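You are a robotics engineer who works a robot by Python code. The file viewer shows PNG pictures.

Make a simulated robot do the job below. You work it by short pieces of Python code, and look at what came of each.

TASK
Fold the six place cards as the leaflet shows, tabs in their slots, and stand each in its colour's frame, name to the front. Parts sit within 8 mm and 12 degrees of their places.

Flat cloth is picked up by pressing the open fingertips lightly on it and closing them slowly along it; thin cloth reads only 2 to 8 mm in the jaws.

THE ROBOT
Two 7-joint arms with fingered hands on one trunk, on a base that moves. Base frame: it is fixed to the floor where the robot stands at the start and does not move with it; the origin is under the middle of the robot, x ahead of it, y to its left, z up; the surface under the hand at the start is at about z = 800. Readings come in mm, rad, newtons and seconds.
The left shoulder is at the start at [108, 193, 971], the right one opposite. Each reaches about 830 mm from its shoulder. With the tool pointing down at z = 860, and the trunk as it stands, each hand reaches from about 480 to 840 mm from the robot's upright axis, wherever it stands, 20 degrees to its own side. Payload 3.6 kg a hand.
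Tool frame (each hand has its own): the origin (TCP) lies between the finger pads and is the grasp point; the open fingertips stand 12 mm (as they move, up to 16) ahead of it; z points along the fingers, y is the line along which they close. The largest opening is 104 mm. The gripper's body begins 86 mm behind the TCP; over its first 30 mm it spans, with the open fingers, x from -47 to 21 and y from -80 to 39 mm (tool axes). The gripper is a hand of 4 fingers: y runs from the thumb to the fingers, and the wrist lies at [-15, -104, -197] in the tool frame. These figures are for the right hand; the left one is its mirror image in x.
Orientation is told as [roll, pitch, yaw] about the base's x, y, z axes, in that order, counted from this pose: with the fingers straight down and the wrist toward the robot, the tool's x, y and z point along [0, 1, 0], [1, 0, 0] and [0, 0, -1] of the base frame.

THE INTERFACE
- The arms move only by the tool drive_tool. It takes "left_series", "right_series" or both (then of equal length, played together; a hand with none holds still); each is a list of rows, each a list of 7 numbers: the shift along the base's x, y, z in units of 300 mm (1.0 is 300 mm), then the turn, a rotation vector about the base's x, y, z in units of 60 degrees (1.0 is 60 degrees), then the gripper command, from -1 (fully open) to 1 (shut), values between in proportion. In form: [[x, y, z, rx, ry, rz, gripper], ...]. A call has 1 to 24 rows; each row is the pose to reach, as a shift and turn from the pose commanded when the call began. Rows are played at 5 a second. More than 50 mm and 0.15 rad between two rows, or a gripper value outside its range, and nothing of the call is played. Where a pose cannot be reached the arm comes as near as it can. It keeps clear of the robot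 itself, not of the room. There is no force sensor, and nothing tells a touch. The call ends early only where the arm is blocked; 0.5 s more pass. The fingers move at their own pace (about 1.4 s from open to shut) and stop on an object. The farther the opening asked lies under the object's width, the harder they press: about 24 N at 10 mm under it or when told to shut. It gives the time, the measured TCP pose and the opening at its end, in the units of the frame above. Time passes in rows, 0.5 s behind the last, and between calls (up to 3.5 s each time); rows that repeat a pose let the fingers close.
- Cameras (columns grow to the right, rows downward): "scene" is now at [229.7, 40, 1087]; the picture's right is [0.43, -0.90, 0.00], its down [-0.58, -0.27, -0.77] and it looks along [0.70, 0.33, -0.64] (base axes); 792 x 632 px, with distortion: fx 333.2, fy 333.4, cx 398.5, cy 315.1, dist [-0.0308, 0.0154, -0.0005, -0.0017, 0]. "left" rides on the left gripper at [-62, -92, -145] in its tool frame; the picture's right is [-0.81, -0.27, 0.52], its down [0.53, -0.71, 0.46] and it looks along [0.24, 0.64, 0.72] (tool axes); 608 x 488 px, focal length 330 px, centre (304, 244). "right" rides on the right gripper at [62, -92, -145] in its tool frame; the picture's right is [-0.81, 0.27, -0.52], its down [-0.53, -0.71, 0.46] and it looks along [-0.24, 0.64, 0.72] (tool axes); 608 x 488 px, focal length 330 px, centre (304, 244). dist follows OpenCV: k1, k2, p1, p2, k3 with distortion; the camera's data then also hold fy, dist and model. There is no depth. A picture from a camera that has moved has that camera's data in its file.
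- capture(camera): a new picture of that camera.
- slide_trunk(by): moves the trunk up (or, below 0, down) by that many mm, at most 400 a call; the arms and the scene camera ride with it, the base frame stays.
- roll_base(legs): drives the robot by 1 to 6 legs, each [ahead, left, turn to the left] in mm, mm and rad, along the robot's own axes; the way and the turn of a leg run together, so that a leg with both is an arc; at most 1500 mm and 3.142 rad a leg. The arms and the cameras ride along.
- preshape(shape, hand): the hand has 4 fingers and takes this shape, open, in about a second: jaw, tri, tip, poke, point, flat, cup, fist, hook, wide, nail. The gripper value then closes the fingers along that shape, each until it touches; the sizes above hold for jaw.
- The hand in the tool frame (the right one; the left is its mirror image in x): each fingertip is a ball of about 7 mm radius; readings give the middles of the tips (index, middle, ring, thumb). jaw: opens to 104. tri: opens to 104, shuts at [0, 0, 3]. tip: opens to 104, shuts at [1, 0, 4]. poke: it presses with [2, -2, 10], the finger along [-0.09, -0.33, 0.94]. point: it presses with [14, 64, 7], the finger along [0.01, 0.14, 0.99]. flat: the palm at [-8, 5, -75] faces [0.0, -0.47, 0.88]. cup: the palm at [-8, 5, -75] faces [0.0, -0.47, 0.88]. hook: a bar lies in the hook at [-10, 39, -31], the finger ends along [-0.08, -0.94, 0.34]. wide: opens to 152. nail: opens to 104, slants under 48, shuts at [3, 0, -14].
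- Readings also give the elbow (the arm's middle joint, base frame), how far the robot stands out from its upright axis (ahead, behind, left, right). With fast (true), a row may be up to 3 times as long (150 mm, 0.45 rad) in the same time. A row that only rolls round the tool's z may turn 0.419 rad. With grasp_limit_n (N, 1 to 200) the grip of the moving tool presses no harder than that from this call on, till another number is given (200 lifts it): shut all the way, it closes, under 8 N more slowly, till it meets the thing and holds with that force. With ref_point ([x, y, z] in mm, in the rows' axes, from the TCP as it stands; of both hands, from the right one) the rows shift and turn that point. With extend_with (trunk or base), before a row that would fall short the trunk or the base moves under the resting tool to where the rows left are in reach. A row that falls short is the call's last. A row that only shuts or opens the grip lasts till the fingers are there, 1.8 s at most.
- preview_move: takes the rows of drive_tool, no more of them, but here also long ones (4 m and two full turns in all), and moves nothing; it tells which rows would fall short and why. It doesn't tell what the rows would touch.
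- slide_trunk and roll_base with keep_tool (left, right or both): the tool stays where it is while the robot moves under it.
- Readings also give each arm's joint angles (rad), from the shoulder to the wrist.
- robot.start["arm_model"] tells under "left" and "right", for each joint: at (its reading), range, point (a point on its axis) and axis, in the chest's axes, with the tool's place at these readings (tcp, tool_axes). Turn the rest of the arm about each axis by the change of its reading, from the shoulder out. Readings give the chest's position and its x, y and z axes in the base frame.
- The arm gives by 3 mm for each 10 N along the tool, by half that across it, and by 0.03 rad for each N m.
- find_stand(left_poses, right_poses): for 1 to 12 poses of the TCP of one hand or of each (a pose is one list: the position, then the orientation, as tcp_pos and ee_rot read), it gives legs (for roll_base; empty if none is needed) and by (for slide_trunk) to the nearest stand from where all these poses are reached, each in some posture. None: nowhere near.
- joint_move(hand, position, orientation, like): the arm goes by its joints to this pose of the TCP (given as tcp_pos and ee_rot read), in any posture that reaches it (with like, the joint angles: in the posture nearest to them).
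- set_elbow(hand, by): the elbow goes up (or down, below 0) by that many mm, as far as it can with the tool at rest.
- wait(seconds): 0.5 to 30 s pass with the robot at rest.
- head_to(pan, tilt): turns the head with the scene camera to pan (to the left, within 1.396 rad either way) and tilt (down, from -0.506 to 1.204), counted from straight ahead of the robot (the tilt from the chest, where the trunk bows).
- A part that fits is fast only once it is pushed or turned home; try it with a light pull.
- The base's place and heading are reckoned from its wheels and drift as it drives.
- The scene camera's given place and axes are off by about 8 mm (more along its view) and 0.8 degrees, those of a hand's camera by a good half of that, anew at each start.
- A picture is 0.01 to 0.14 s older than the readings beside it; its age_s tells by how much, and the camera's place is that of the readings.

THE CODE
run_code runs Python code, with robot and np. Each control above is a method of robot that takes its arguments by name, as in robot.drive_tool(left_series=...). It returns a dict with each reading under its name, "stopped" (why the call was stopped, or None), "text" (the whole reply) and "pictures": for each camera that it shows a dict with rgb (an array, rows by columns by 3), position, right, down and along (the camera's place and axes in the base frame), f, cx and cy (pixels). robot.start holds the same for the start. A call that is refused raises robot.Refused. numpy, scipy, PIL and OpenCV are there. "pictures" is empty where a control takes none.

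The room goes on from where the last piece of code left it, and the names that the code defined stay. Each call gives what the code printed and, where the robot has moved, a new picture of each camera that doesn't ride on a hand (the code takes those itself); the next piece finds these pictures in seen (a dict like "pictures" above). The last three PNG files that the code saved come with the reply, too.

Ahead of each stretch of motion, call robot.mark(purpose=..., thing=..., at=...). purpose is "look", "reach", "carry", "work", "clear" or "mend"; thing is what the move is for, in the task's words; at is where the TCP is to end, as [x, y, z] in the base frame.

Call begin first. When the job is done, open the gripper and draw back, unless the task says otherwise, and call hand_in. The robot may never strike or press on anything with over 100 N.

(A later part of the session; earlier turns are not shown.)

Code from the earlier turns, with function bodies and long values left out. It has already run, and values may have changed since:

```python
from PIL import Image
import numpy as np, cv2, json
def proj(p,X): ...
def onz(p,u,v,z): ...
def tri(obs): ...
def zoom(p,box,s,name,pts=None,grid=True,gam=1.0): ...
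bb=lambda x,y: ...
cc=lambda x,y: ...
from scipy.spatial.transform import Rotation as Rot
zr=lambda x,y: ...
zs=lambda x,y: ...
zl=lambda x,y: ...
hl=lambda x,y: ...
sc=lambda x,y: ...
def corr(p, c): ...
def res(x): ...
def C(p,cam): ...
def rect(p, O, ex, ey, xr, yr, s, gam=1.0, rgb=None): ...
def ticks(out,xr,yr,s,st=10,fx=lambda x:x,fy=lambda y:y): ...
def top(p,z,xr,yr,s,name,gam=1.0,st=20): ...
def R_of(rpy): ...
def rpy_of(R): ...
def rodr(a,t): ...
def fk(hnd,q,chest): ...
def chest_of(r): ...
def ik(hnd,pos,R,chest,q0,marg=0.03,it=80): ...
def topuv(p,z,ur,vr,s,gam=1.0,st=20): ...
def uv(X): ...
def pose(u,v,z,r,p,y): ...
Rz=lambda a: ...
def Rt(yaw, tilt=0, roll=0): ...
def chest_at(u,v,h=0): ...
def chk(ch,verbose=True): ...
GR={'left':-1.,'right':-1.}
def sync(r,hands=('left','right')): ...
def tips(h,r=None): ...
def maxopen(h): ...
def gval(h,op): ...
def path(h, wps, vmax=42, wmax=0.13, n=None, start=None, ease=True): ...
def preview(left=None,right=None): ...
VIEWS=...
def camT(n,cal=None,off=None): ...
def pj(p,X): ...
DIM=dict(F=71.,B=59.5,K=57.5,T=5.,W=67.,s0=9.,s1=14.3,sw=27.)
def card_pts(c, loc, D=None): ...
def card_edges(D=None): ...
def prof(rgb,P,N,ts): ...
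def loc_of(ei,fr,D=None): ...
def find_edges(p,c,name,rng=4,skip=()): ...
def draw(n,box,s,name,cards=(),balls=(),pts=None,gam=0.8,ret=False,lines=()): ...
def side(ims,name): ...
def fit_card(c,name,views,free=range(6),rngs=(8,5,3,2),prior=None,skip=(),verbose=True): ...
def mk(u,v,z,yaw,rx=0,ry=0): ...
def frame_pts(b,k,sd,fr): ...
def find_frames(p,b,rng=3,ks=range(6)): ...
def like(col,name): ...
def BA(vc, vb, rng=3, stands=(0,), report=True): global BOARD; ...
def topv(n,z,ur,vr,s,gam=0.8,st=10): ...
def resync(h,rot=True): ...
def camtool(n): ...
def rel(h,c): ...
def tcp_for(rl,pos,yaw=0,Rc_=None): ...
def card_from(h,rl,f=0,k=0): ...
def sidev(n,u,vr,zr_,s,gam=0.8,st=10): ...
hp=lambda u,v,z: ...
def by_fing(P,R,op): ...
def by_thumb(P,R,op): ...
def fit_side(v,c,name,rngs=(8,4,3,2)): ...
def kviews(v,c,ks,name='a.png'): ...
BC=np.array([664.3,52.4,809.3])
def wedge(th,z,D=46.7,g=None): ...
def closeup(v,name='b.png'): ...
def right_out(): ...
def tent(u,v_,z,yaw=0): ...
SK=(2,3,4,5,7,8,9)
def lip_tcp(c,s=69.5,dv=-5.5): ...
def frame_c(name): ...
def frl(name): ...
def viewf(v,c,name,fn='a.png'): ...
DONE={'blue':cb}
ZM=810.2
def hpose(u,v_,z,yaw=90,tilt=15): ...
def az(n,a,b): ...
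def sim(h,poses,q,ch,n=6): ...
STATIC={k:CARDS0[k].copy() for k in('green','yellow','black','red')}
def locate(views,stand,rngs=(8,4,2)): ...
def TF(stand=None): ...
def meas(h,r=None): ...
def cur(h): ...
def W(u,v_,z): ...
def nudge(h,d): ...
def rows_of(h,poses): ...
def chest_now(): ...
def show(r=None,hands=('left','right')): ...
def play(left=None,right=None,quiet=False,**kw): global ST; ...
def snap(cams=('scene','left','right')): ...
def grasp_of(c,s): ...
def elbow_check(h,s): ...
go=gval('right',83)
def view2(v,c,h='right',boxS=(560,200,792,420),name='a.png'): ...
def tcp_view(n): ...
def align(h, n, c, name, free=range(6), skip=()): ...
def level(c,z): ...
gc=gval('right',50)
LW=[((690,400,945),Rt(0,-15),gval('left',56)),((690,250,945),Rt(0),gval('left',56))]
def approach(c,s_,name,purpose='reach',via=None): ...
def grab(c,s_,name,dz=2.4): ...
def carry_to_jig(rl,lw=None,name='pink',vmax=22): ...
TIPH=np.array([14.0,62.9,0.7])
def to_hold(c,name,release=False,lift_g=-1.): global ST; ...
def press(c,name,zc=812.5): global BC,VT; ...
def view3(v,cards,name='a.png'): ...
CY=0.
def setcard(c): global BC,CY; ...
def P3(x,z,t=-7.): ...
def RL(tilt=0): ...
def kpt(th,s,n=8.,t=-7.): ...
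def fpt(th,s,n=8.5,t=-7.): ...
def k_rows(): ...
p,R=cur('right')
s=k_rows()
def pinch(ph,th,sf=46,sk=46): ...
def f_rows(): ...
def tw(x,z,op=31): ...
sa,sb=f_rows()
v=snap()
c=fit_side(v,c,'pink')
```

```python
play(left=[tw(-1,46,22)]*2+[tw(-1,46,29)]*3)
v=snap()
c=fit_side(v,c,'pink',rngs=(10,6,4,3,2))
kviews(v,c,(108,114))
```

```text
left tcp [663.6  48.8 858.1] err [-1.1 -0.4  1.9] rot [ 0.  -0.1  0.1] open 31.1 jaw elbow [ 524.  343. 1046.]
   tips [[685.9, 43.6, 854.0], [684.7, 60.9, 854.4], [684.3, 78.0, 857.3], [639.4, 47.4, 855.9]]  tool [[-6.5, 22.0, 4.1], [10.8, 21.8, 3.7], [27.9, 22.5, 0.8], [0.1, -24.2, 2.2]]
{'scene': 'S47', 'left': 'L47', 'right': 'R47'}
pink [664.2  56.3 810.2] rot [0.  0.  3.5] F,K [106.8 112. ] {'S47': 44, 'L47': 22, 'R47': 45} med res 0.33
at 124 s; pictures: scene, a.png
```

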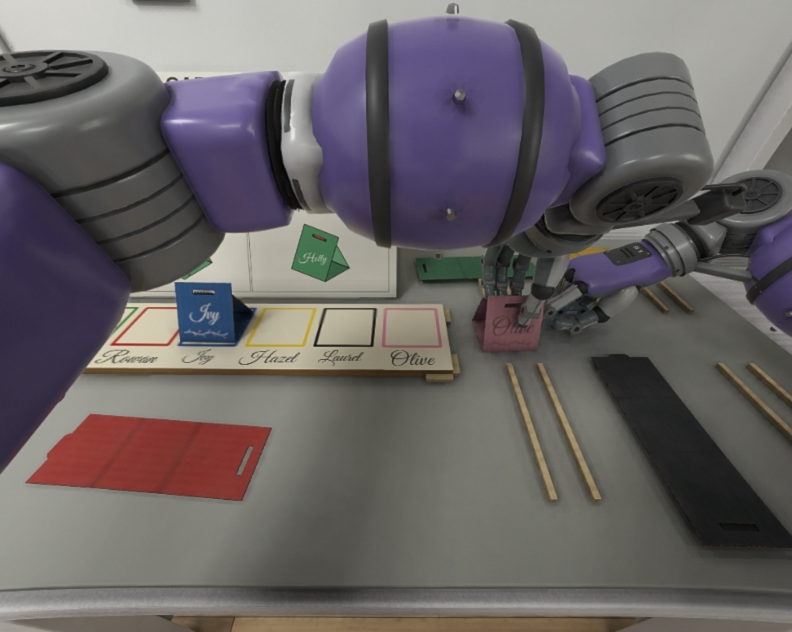

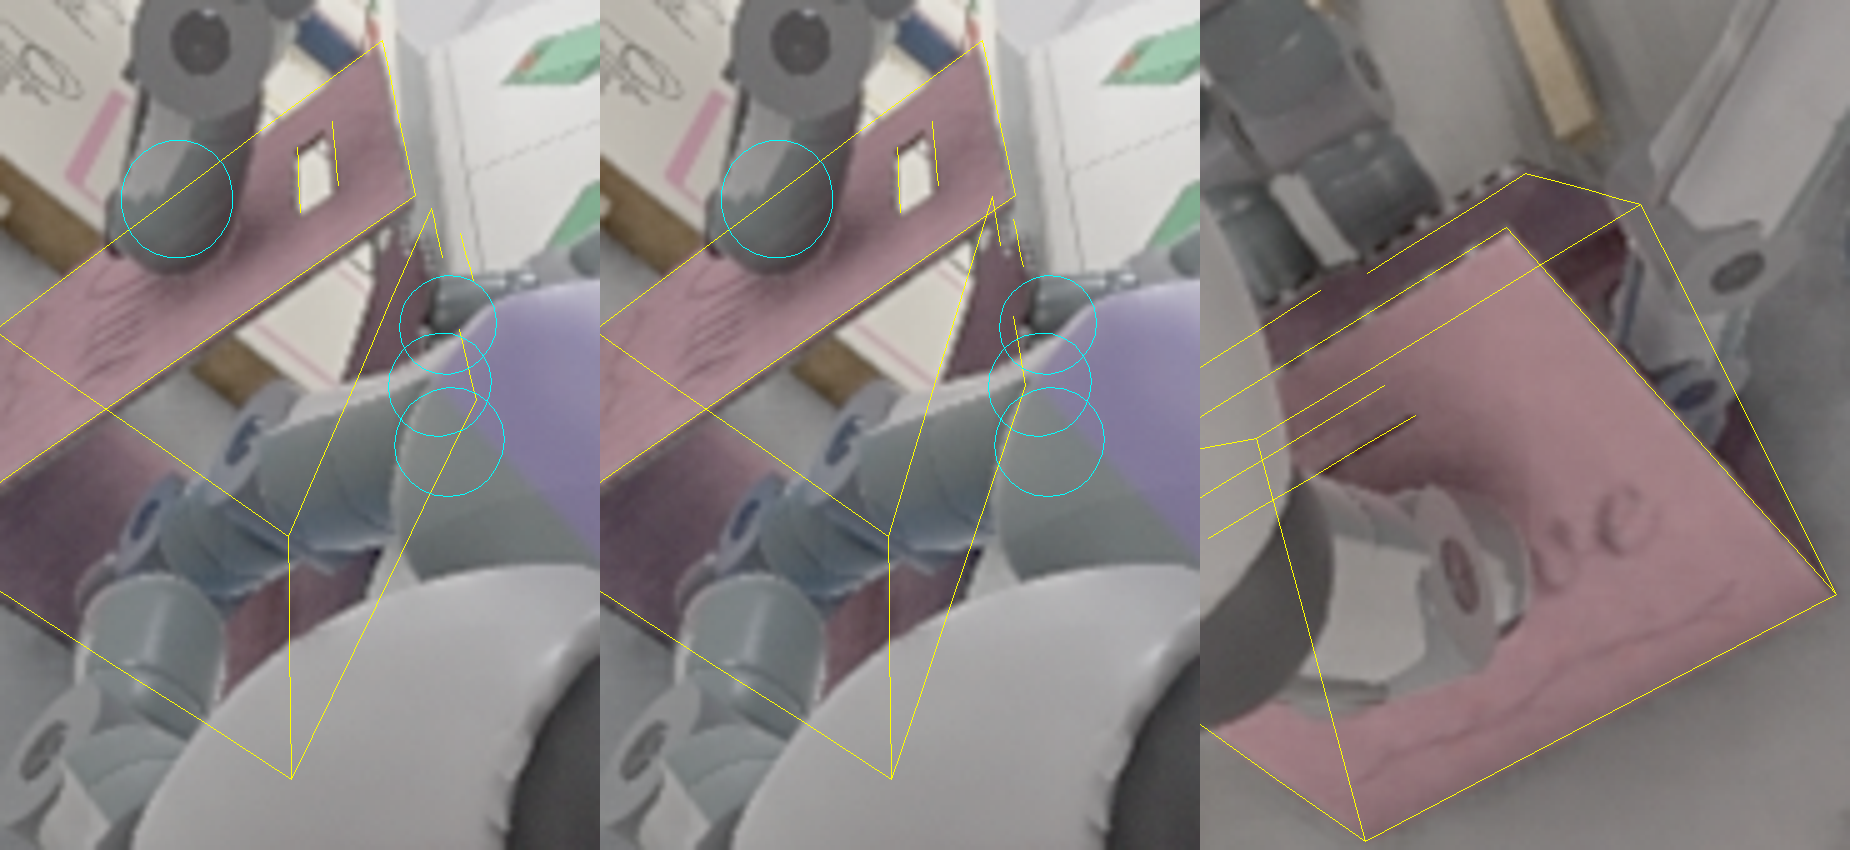

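```python
def tuck_rows():
    p,R=cur('left');g=GR['left'];M=Rz(np.radians(CY))
    return [(p+M@np.array([a,0,b]),R,g) for a,b in ((-1.5,-4),(-2.5,-8),(-2.5,-11.5),(-2,-13.5),(0,-14),(2,-14.7),(4,-15.5),(6,-16.3),(6.5,-16.5))]
robot.mark(purpose='work',thing='pink place card, tab into slot',at=W(*tuck_rows()[-1][0]))
play(left=tuck_rows())
v=snap()
c[6]=np.radians(118);c=fit_side(v,c,'pink',rngs=(10,6,4,3,2))
def closeup(v,c,name='a.png'):
    ims=[]
    for cam,hw,s in(('right',42,8),('left',48,7),('scene',32,8)):
        q=pj(camT(v[cam]),card_pts(c,[[-88,-5 if cam!='scene' else 0]]))[0].astype(int)
        if cam=='scene': q[1]+=12
        ims.append(draw(v[cam],(q[0]-hw,q[1]-hw,q[0]+hw,q[1]+hw),s,None,[],[],gam=0.7 if c is None else GAM,ret=True))
    side(ims,name)
GAM=0.8;closeup(v,c)
```

```text
left tcp [670.1  47.6 842.6] err [-1.1 -1.9  2.9] rot [-0.   0.1  0. ] open 28.9 jaw elbow [ 528.  343. 1037.]
   tips [[692.4, 42.4, 838.5], [691.2, 59.7, 838.9], [690.9, 76.8, 841.8], [643.4, 45.8, 838.8]]  tool [[-6.5, 22.0, 4.1], [10.8, 21.8, 3.7], [27.9, 22.5, 0.8], [-0.3, -26.7, 3.9]]
{'scene': 'S48', 'left': 'L48', 'right': 'R48'}
pink [664.6  56.8 810.2] rot [0.  0.  3.2] F,K [118.7 112. ] {'S48': 42, 'L48': 30, 'R48': 42} med res 0.31
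at 127 s; pictures: scene, a.png
```

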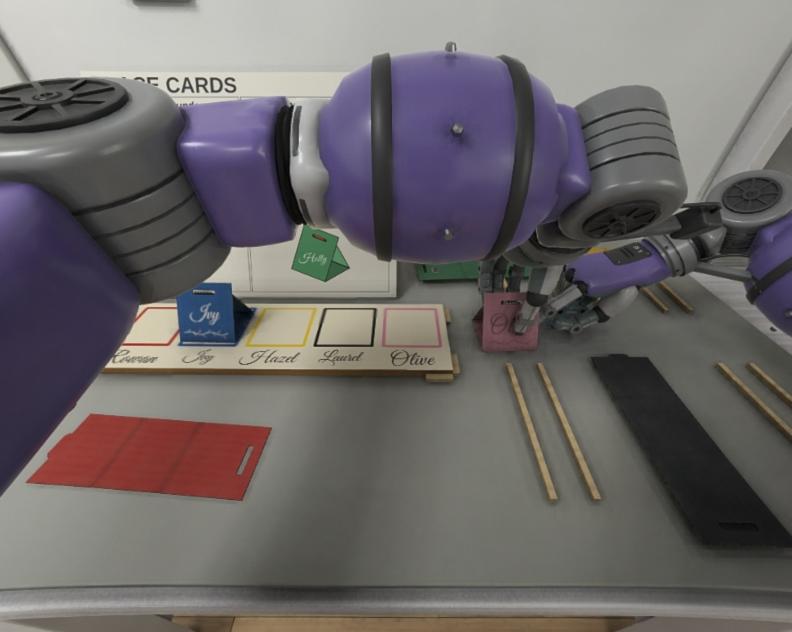

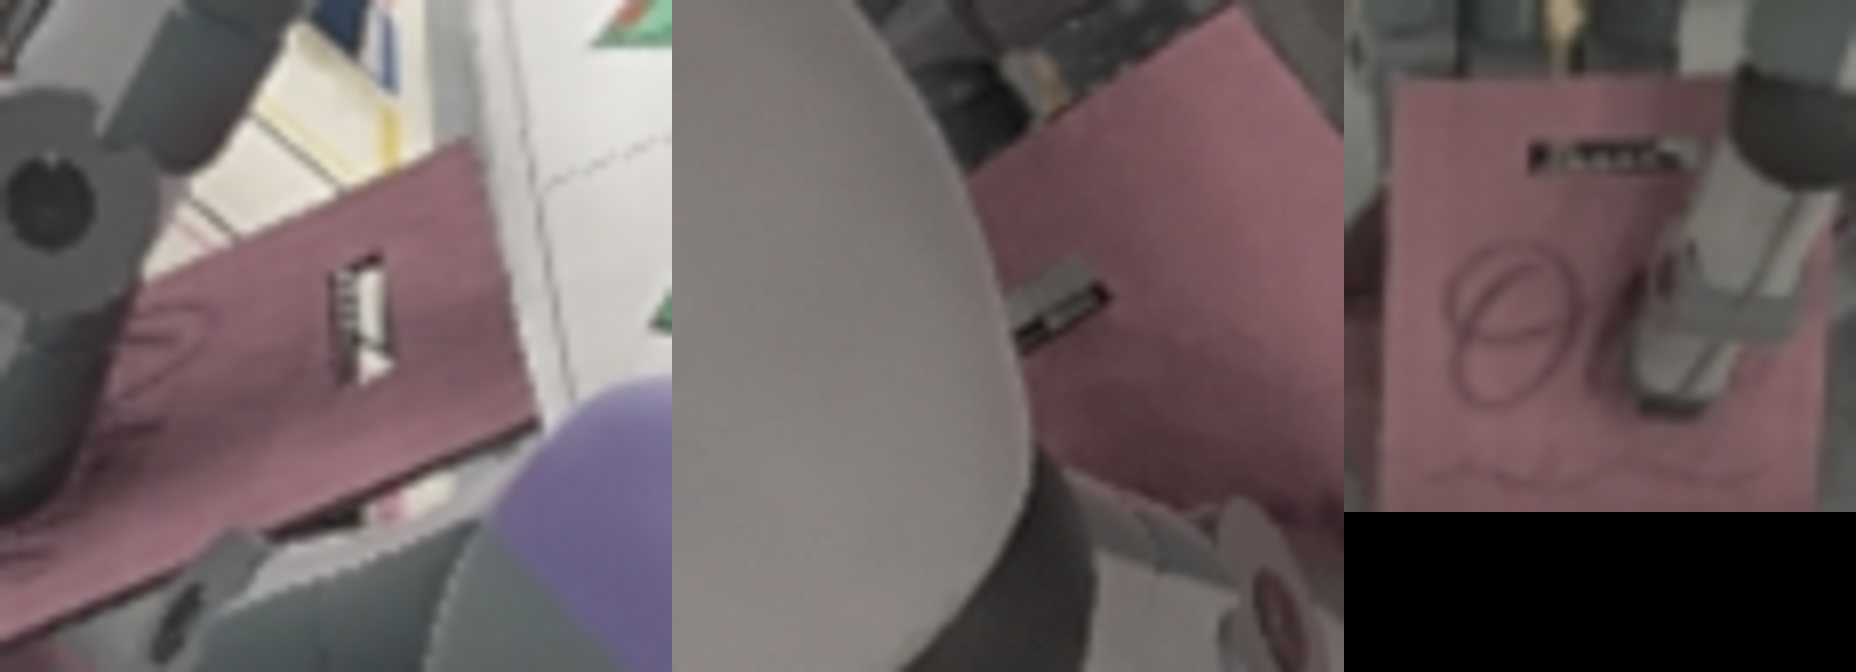

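```python
def home_and_lip(c,name):
    p,R=cur('left');M=Rz(np.radians(CY));p1=p+M@np.array([-1.5,0,0])
    play(left=[(p1,R,gval('left',12))]*4,grasp_limit_n=6,quiet=True)
    c=tent(c[0],c[1],ZM,CY);pg,Rg=lip_tcp(c);g40=gval('left',40);g28=gval('left',32)
    robot.mark(purpose='reach',thing=name+' place card',at=W(*pg))
    a=(P3(1,36),R,g40)
    s=[(p1,R,g40),a]+path('left',[(P3(2,52),RL(-10),g40),(pg+[0,0,1],RL(-22),g40),(pg,Rg,g40)],start=a,wmax=0.12)
    pr,Rr=cur('right');t0=pr+Rr@TIPH
    r_=[hpose(t0[0],t0[1]+a_,z) for a_,z in ((0,t0[2]),(0,t0[2]),(-0.5,816),(-1.5,820),(-13,821),(-36,827),(-60,845))]
    elbow_check('left',s);elbow_check('right',r_)
    play(left=s+[s[-1]],right=r_)
    v=snap();c=fit_card(c,name,list(v.values()),free=[0,1,5,6],rngs=(8,4,3,2),skip=SK)
    return v,c
v,c=home_and_lip(c,'pink')
view3(v,[c])
```

```text
left rows 8 ik err 0.1 elbow to rack 689 [ 522.  304. 1032.] min z 1032 wrist to rack 443
right rows 7 ik err 0.2 elbow to rack 128 [ 414. -257.  920.] min z 900 wrist to rack 141
left tcp [668.4  51.1 872.5] err [-1.2 -0.5  2.1] rot [-0.1  0.2 -0.1] open 39.8 jaw elbow [ 521.  304. 1036.]
   tips [[690.2, 46.1, 855.2], [690.2, 62.9, 855.0], [690.2, 80.4, 857.0], [642.1, 49.7, 884.1]]  tool [[-6.2, 27.3, 4.1], [10.6, 28.2, 3.8], [28.0, 28.0, 1.6], [0.0, -28.6, 3.2]]
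right tcp [679.4 -90.2 830.8] err [0.6 2.1 1.4] rot [-0.1 -0.1  0.2] open 96.0 point elbow [ 417. -257.  916.]
   tips [[664.9, -30.7, 847.1], [689.1, -112.1, 885.3], [704.7, -116.1, 889.1], [662.7, -67.5, 864.9]]  tool [[14.3, 61.8, -0.5], [-9.7, -7.2, -58.3], [-25.3, -10.1, -63.0], [16.6, 30.8, -27.1]]
{'scene': 'S49', 'left': 'L49', 'right': 'R49'}
pink [663.6  56.5 810.2] rot [0.  0.  3.9] F,K [118.1 122. ] {'S49': 35, 'L49': 2, 'R49': 43} med res 0.26
at 131 s; pictures: scene, a.png
```

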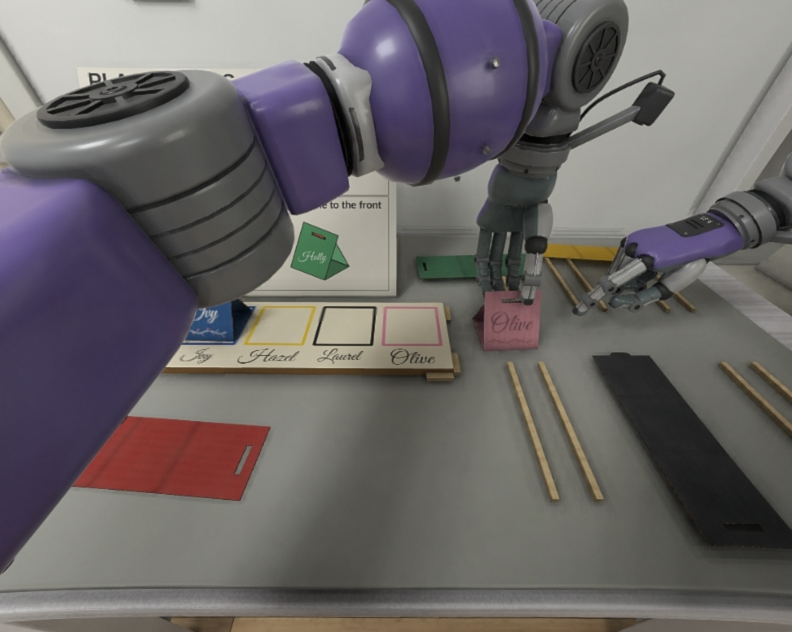

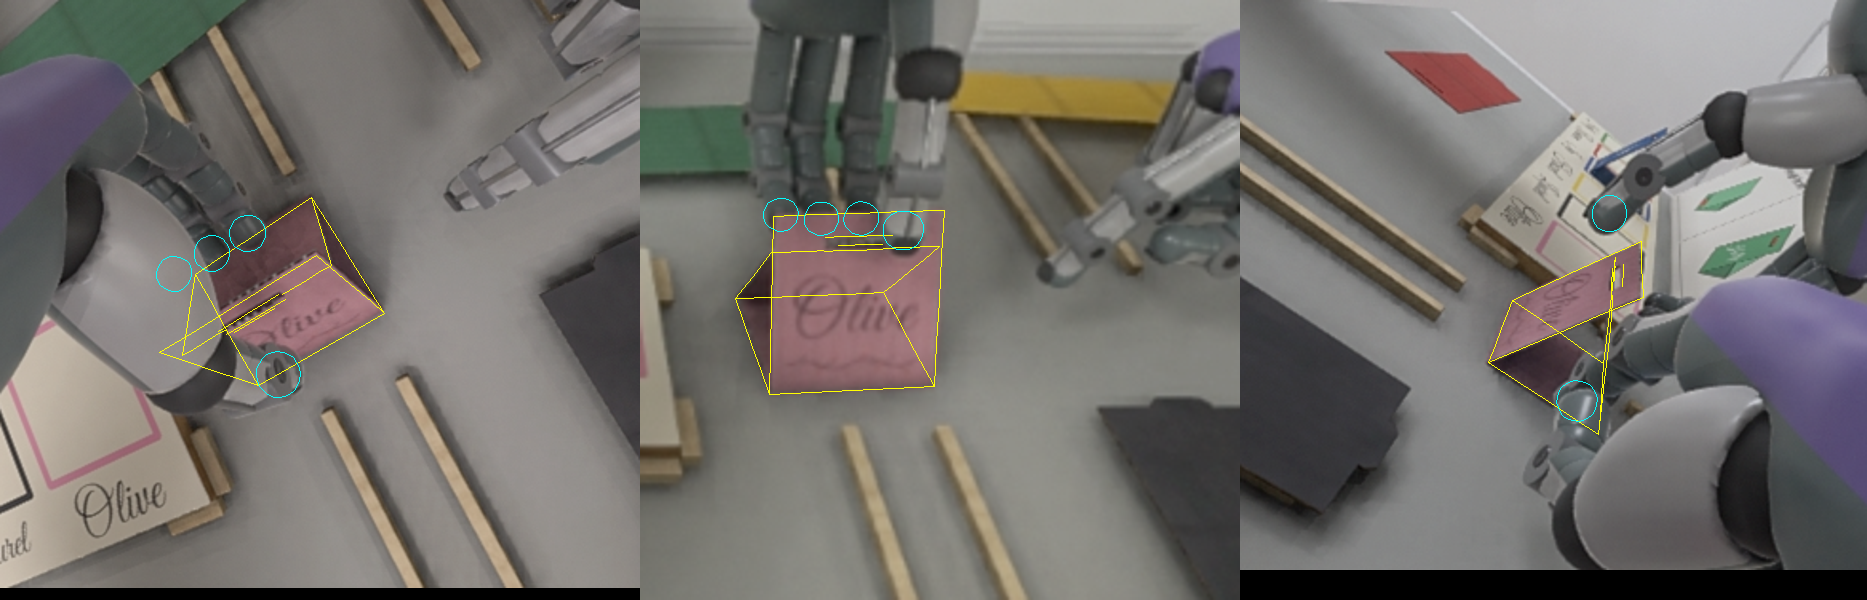

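```python
side([draw('R28',(295,100,365,180),8,None,ret=True,gam=0.6),draw(v['right'],(295,100,365,180),8,None,ret=True,gam=0.7),draw(v['scene'],(470,280,550,360),8,None,ret=True,gam=0.8)],'a.png')
side([draw('L28',(250,230,400,370),6,None,ret=True,gam=0.6),draw(v['left'],(250,230,400,370),6,None,ret=True,gam=0.7)],'b.png')
for n,nm,c_ in(('R28','blue',tent(660.4,51,ZM,-1)),('S28','blue',tent(660.4,51,ZM,-1)),(v['right'],'pink',c),(v['scene'],'pink',c)): fit_card(c_,nm,[n],free=[0,1,5,6],rngs=(4,3,2),skip=SK)
```

```text
blue [661.   54.  810.2] rot [ 0.   0.  -1.5] F,K [120.3 122. ] {'R28': 44} med res 0.12
blue [659.9  50.8 810.2] rot [ 0.   0.  -2.1] F,K [123.6 122. ] {'S28': 47} med res 0.11
pink [663.2  57.3 810.2] rot [0.  0.  3.5] F,K [118.5 122. ] {'R49': 41} med res 0.21
pink [664.5  56.3 810.2] rot [0. 0. 4.] F,K [117.9 122. ] {'S49': 37} med res 0.12
at 131 s; pictures: a.png, b.png
```

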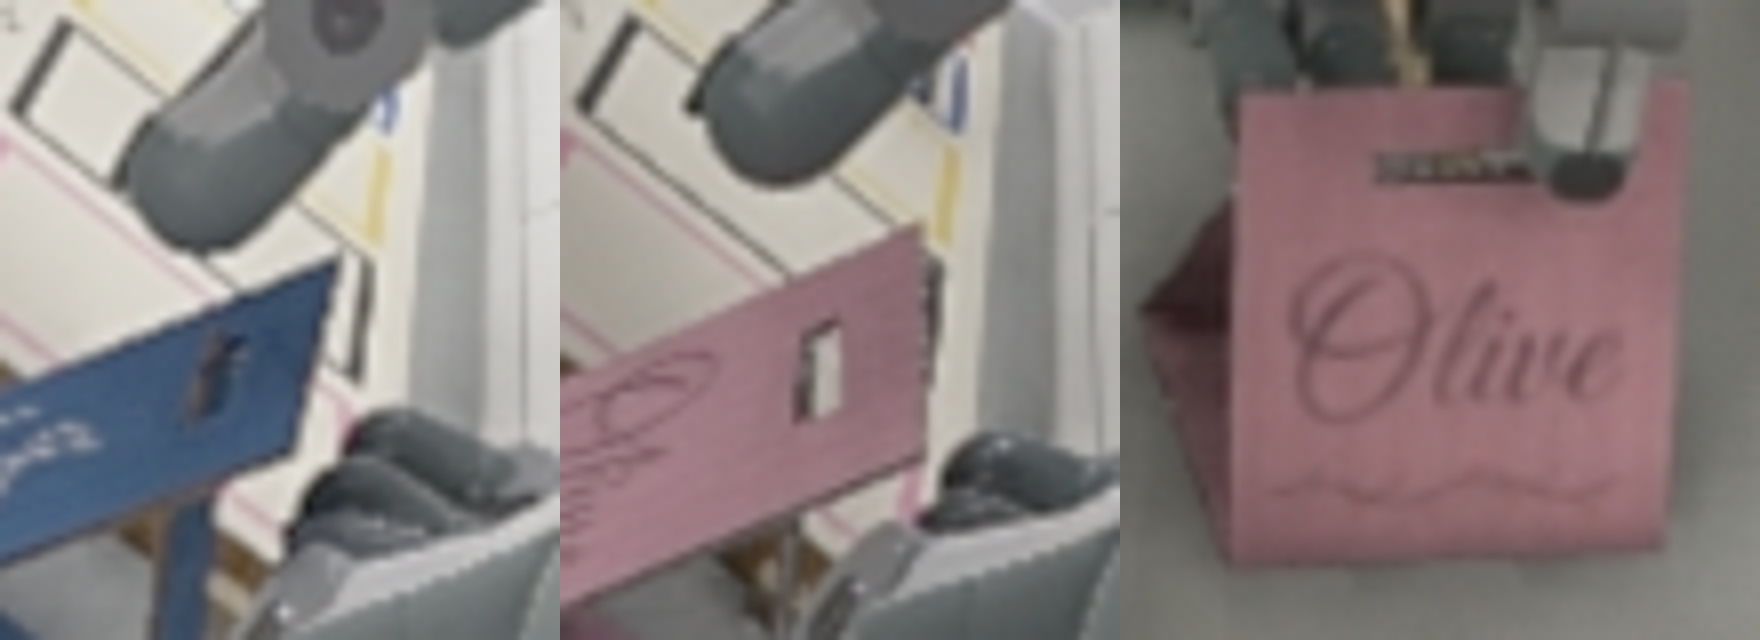

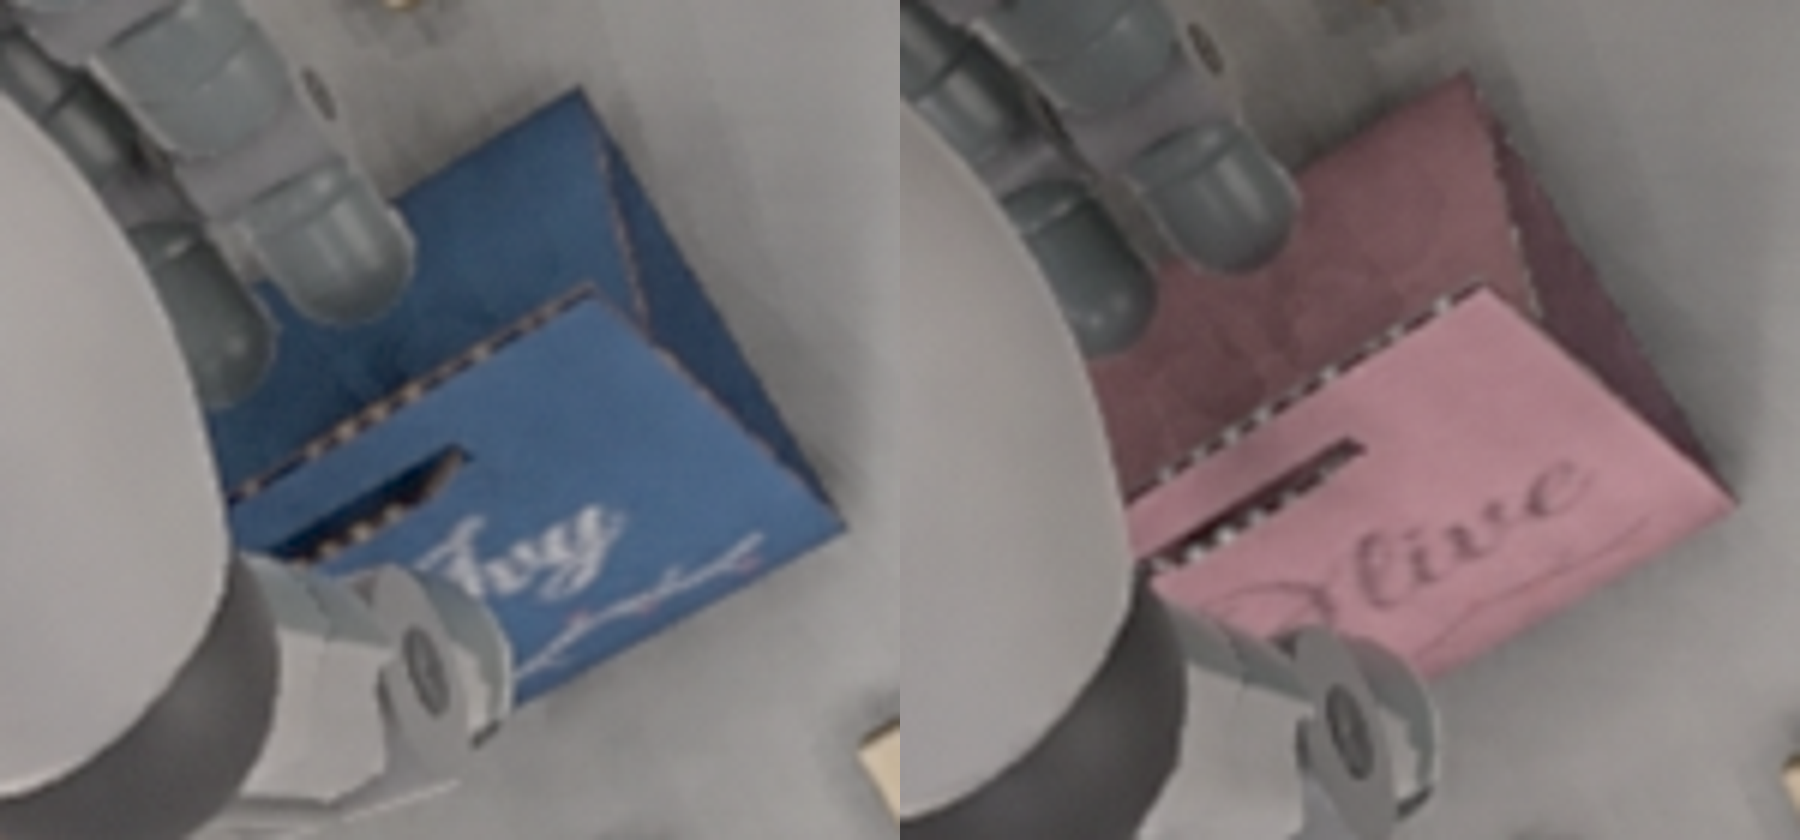

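```python
setcard(c);nudge('left',[-0.8,0,1.5])
g40=gval('left',40)
robot.mark(purpose='work',thing='pink place card, press the tab home',at=W(*P3(3,40)))
s=path('left',[(P3(2,52),RL(-12),g40),(P3(3,40),RL(-3),g40)],wmax=0.13)
p,R,_=s[-1]
play(left=s+[(p,R,gval('left',5))]*7,grasp_limit_n=9)
v=snap()
for n in (v['right'],v['scene']): fit_card(c,'pink',[n],free=[0,1,5,6],rngs=(6,4,3,2),skip=SK)
closeup(v,c)
```

```text
left tcp [666.4  49.  851.6] err [-0.6 -0.8  1.4] rot [ 0.1  0.  -0.2] open 16.1 jaw elbow [ 520.  340. 1058.]
   tips [[680.8, 44.1, 846.4], [680.2, 61.3, 847.2], [675.5, 76.0, 851.4], [649.1, 47.8, 849.5]]  tool [[-5.8, 14.3, 4.4], [11.4, 14.8, 3.6], [26.4, 10.8, -0.3], [0.0, -17.2, 3.0]]
{'scene': 'S50', 'left': 'L50', 'right': 'R50'}
pink [663.4  55.2 810.2] rot [0. 0. 6.] F,K [118.4 122. ] {'R50': 38} med res 0.21
pink [665.3  56.6 810.2] rot [0. 0. 7.] F,K [116.2 122. ] {'S50': 31} med res 0.15
at 134 s; pictures: scene, a.png
```

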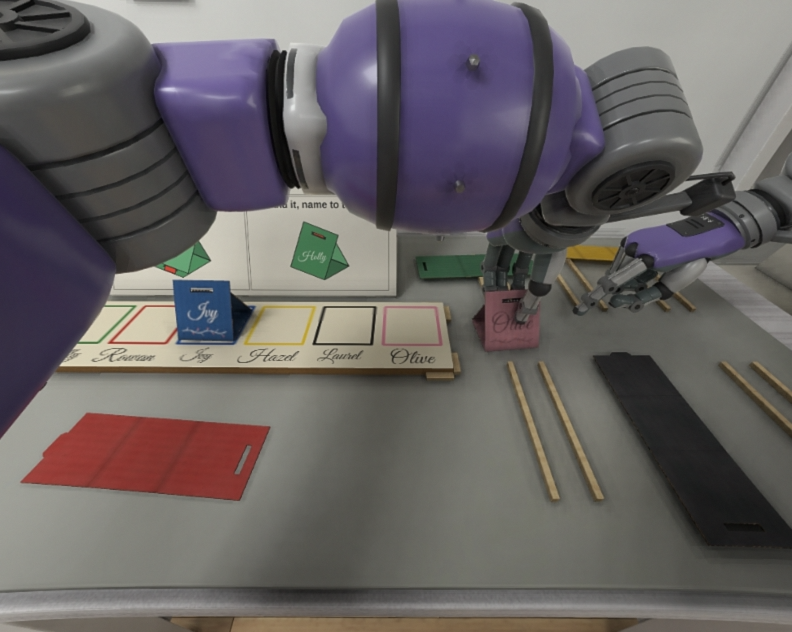

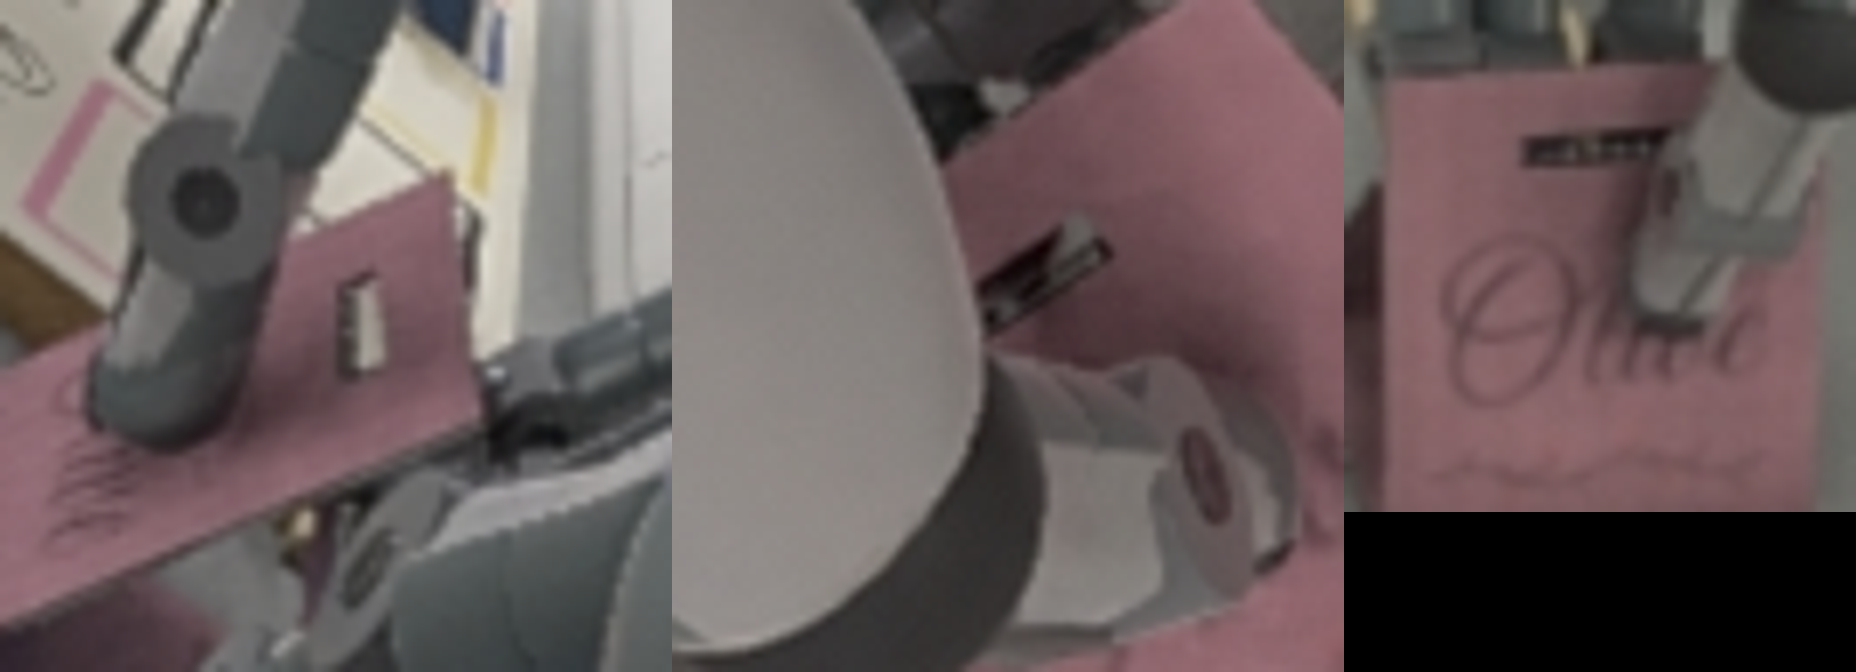

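```python
v=snap()
print(c, CY, BC, cur('left'),cur('right'),GR,STATIC,DONE,LW,go,gc)
for k_,n_ in v.items():
    Image.fromarray(VIEWS[n_]['p']['rgb']).save(f'/tmp/{k_}.png')
```

```text
{'scene': 'S51', 'left': 'L51', 'right': 'R51'}
[663.605  56.534 810.2     0.      0.      0.069   2.06    2.129] 3.9456093681223585 [663.605  56.534 810.2  ] (array([667.08 ,  49.757, 850.2  ]), array([[-0.069,  0.996, -0.052],
       [ 0.998,  0.069, -0.004],
       [ 0.   , -0.052, -0.999]])) (array([678.888, -92.338, 829.396]), array([[-1.   ,  0.   ,  0.   ],
       [ 0.   ,  0.966,  0.259],
       [ 0.   ,  0.259, -0.966]])) {'left': 0.9038461538461539, 'right': -1.0} {'green': array([822.011,  59.4  , 817.103,   0.001,   0.001,  -1.501,   0.   ,   0.   ]), 'yellow': array([ 868.682, -154.952,  815.428,   -0.097,    0.086,   -1.712,    0.   ,    0.   ]), 'black': array([529.469, -70.329, 817.089,  -0.003,  -0.001,  -0.   ,   0.   ,   0.   ]), 'red': array([501.438, 418.523, 809.696,   0.002,  -0.003,   1.499,   0.   ,   0.   ])} {'blue': array([664.691, 419.476, 820.861,   0.   ,   0.   ,   0.012,   2.098,   2.129])} [((690, 400, 945), array([[ 0.   ,  0.966, -0.259],
       [ 1.   ,  0.   ,  0.   ],
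       [ 0.   , -0.259, -0.966]]), -0.07692307692307687), ((690, 250, 945), array([[ 0.,  1.,  0.],
       [ 1.,  0.,  0.],
       [ 0.,  0., -1.]]), -0.07692307692307687)] -0.5961538461538463 0.038461538461538436
at 134 s; pictures: scene.png, left.png, right.png
```

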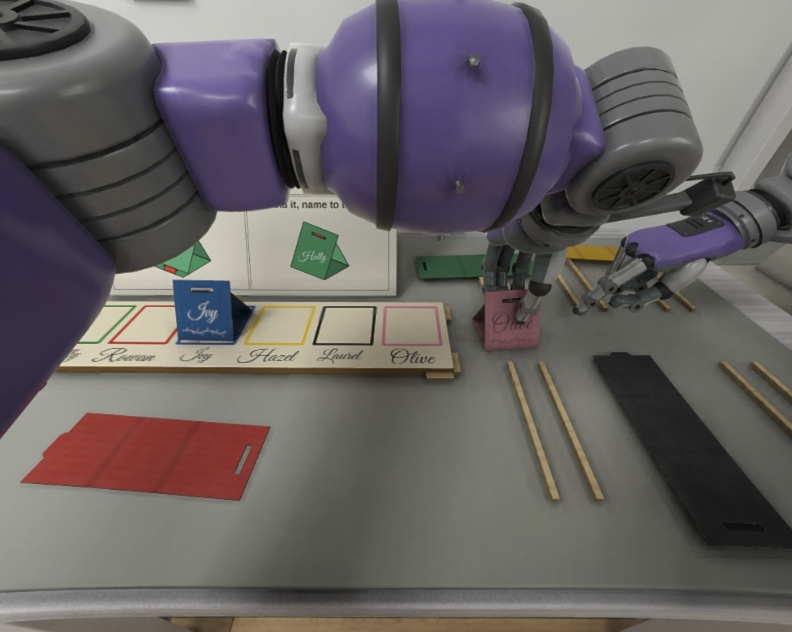

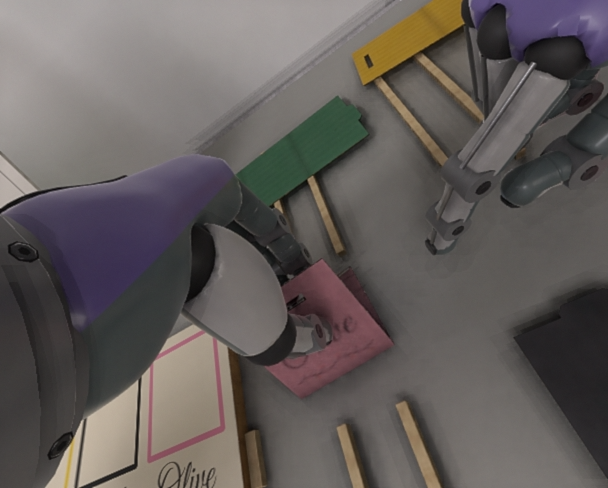

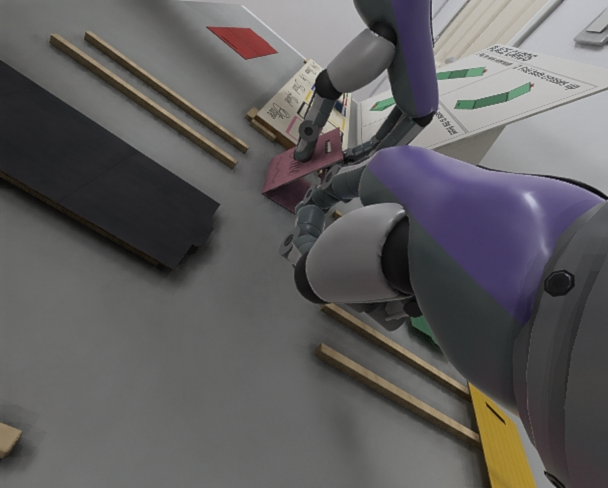

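```python
c=fit_card(c,'pink',list(v.values()),free=[0,1,2,5,6],rngs=(8,4,3,2),skip=SK)
closeup(v,c,'/tmp/a.png')
print(SK,DIM,GAM)
show()
```

```text
pink [665.5  55.4 809.7] rot [0. 0. 6.] F,K [116.6 122. ] {'S51': 29, 'L51': 18, 'R51': 37} med res 0.50
(2, 3, 4, 5, 7, 8, 9) {'F': np.float64(72.08222017358561), 'B': 60.0, 'K': np.float64(58.582347435062616), 'T': 5.0, 'W': np.float64(68.34202364794187), 's0': 9.0, 's1': 14.5, 'sw': 27.0} 0.8
left tcp [666.4  49.  851.6] err [-0.6 -0.8  1.4] rot [ 0.1  0.  -0.2] open 16.1 jaw elbow [ 520.  340. 1058.]
   tips [[680.8, 44.1, 846.4], [680.2, 61.3, 847.2], [675.5, 76.0, 851.4], [649.1, 47.8, 849.5]]  tool [[-5.8, 14.3, 4.4], [11.4, 14.8, 3.6], [26.4, 10.8, -0.3], [0.0, -17.2, 3.0]]
right tcp [679.4 -90.2 830.8] err [0.6 2.1 1.4] rot [-0.1 -0.1  0.2] open 96.0 point elbow [ 417. -257.  916.]
   tips [[664.9, -30.7, 847.1], [689.1, -112.1, 885.3], [704.7, -116.1, 889.1], [662.7, -67.5, 864.9]]  tool [[14.3, 61.8, -0.5], [-9.7, -7.2, -58.3], [-25.3, -10.1, -63.0], [16.6, 30.8, -27.1]]
at 134 s; pictures: a.png
```

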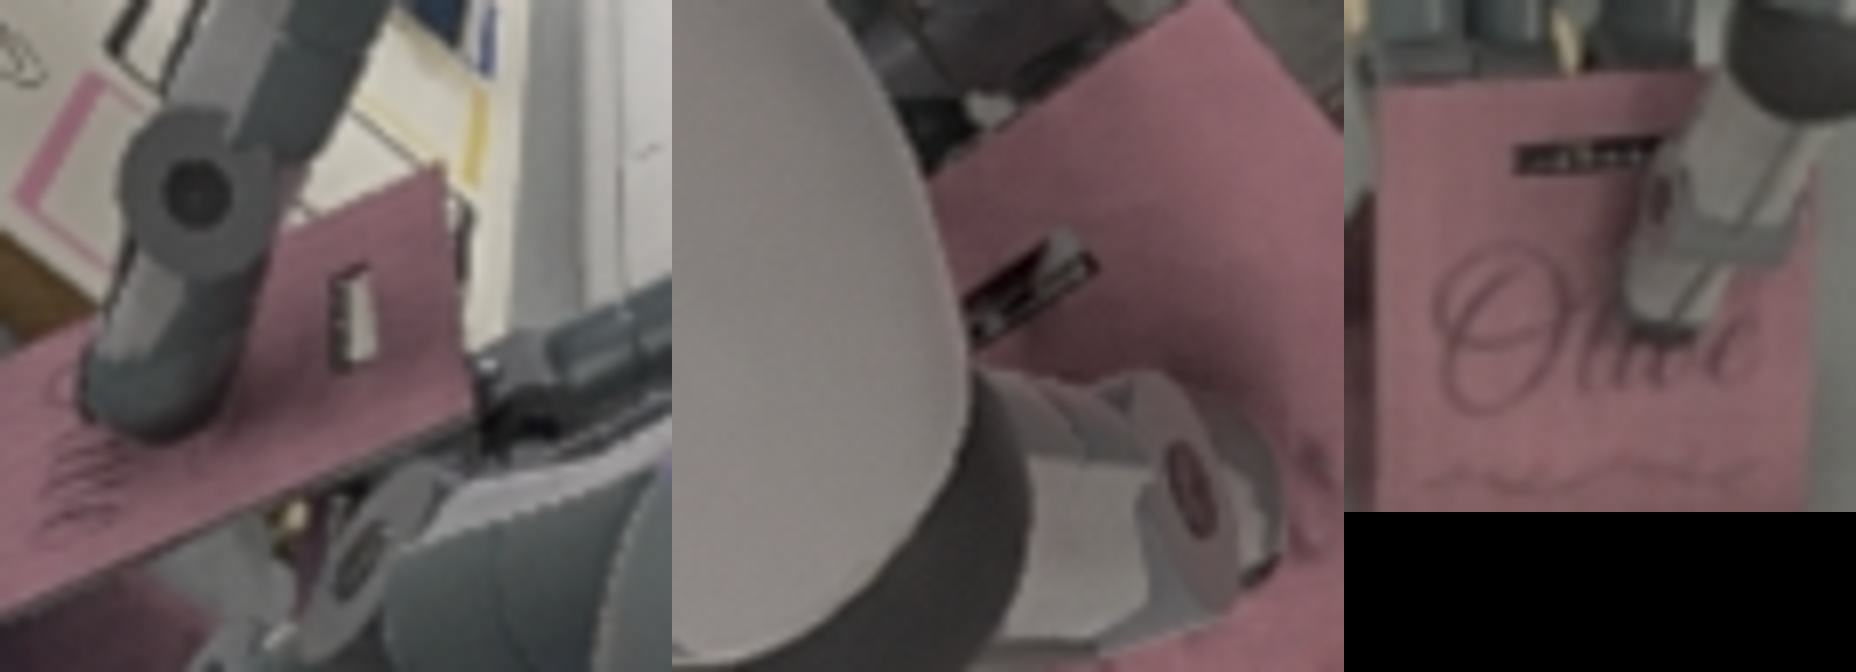

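```python
c=tent(664.8,55.8,ZM,6.3);setcard(c)
p,R=cur('left');pg,Rg=lip_tcp(c);g40=gval('left',40)
robot.mark(purpose='reach',thing='pink place card',at=W(*pg))
a=(p,R,g40)
s=[a]+path('left',[(P3(2,52),RL(-10),g40),(pg+[0,0,1],RL(-22),g40),(pg,Rg,g40)],start=a,wmax=0.12)
elbow_check('left',s)
play(left=s+[s[-1]])
v=snap();c=fit_card(c,'pink',list(v.values()),free=[0,1,5,6],rngs=(8,4,3,2),skip=SK)
print(lip_tcp(c)[0],pg)
closeup(v,c,'/tmp/a.png')
```

```text
left rows 6 ik err 0.0 elbow to rack 690 [ 520.  305. 1042.] min z 1042 wrist to rack 442
left tcp [669.7  50.2 869.7] err [-0.3 -0.6 -0.7] rot [-0.1  0.1 -0. ] open 39.1 jaw elbow [ 521.  306. 1039.]
   tips [[692.5, 46.5, 853.2], [689.6, 63.2, 852.4], [689.6, 79.5, 856.1], [643.9, 47.4, 881.1]]  tool [[-6.1, 27.5, 3.2], [10.8, 27.0, 4.3], [27.0, 26.6, 0.2], [0.0, -28.2, 3.2]]
{'scene': 'S52', 'left': 'L52', 'right': 'R52'}
pink [663.9  56.3 810.2] rot [0.  0.  7.1] F,K [118.3 122. ] {'S52': 36, 'L52': 3, 'R52': 40} med res 0.30
[667.95   51.241 871.174] [670.034  50.844 870.444]
at 137 s; pictures: scene, a.png
```

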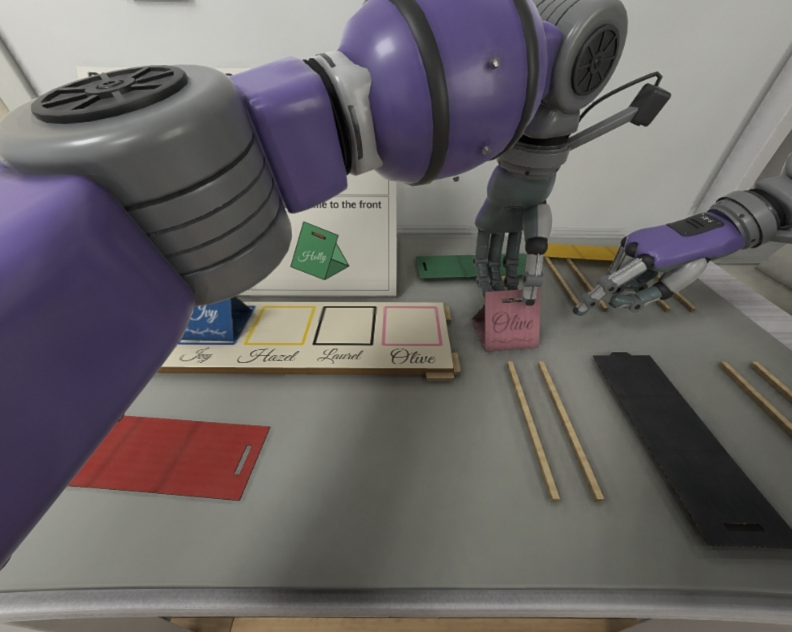

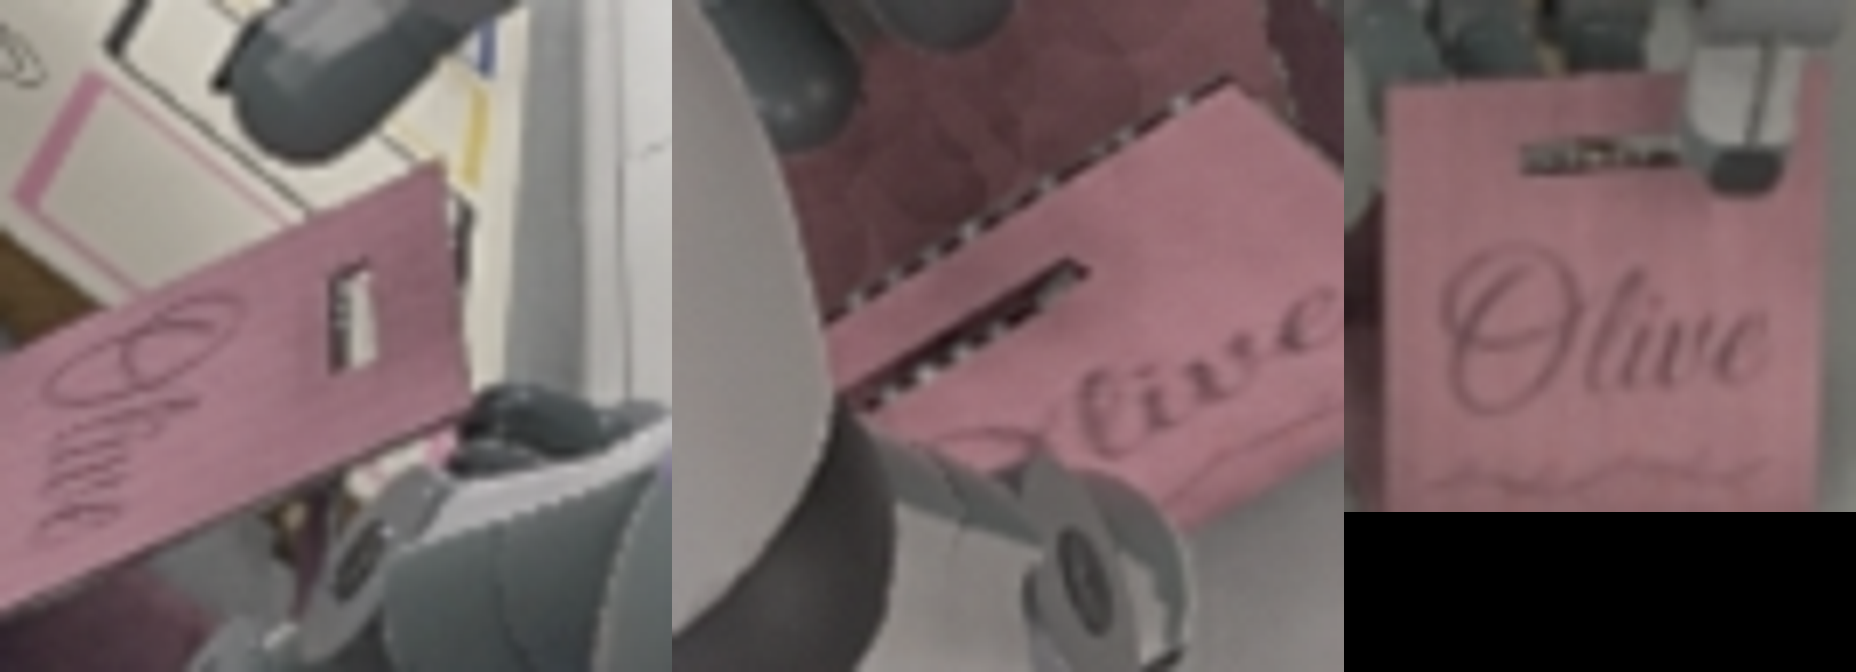

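```python
pg,Rg=lip_tcp(c);pg=pg+[0.5,0.3,0]
play(left=[(pg,Rg,gval('left',20))]+[(pg,Rg,1.0)]*4,grasp_limit_n=8,quiet=True)
fc=frame_c('pink')
robot.mark(purpose='carry',thing='pink place card',at=W(fc[0]+4,fc[1]-5,883))
play(left=[(pg+[0,dv_,z],Rg,1.0) for dv_,z in ((0,4),(0,11),(1,19),(4,25),(8,28))])
v=snap();c1=c.copy();c1[2]+=28;c1[1]+=8
c1=fit_card(c1,'pink',list(v.values()),free=range(6),rngs=(10,6,3,2),skip=SK)
view3(v,[c1],'/tmp/a.png')
```

```text
left tcp [668.4  59.7 898.2] err [-0.1  0.2 -1. ] rot [-0.2 -0.  -0. ] open 0.1 jaw elbow [ 518.  310. 1061.]
   tips [[671.2, 55.0, 892.6], [669.4, 71.4, 892.2], [666.0, 86.8, 896.3], [660.4, 58.8, 899.9]]  tool [[-5.0, 4.7, 3.8], [11.5, 5.1, 3.9], [27.2, 1.7, 1.1], [0.1, -7.8, 2.5]]
{'scene': 'S53', 'left': 'L53', 'right': 'R53'}
pink [659.9  67.1 839.2] rot [ 4.   1.1 13. ] F,K [118.3 122. ] {'S53': 35, 'L53': 23, 'R53': 28} med res 0.24
at 141 s; pictures: scene, a.png
```

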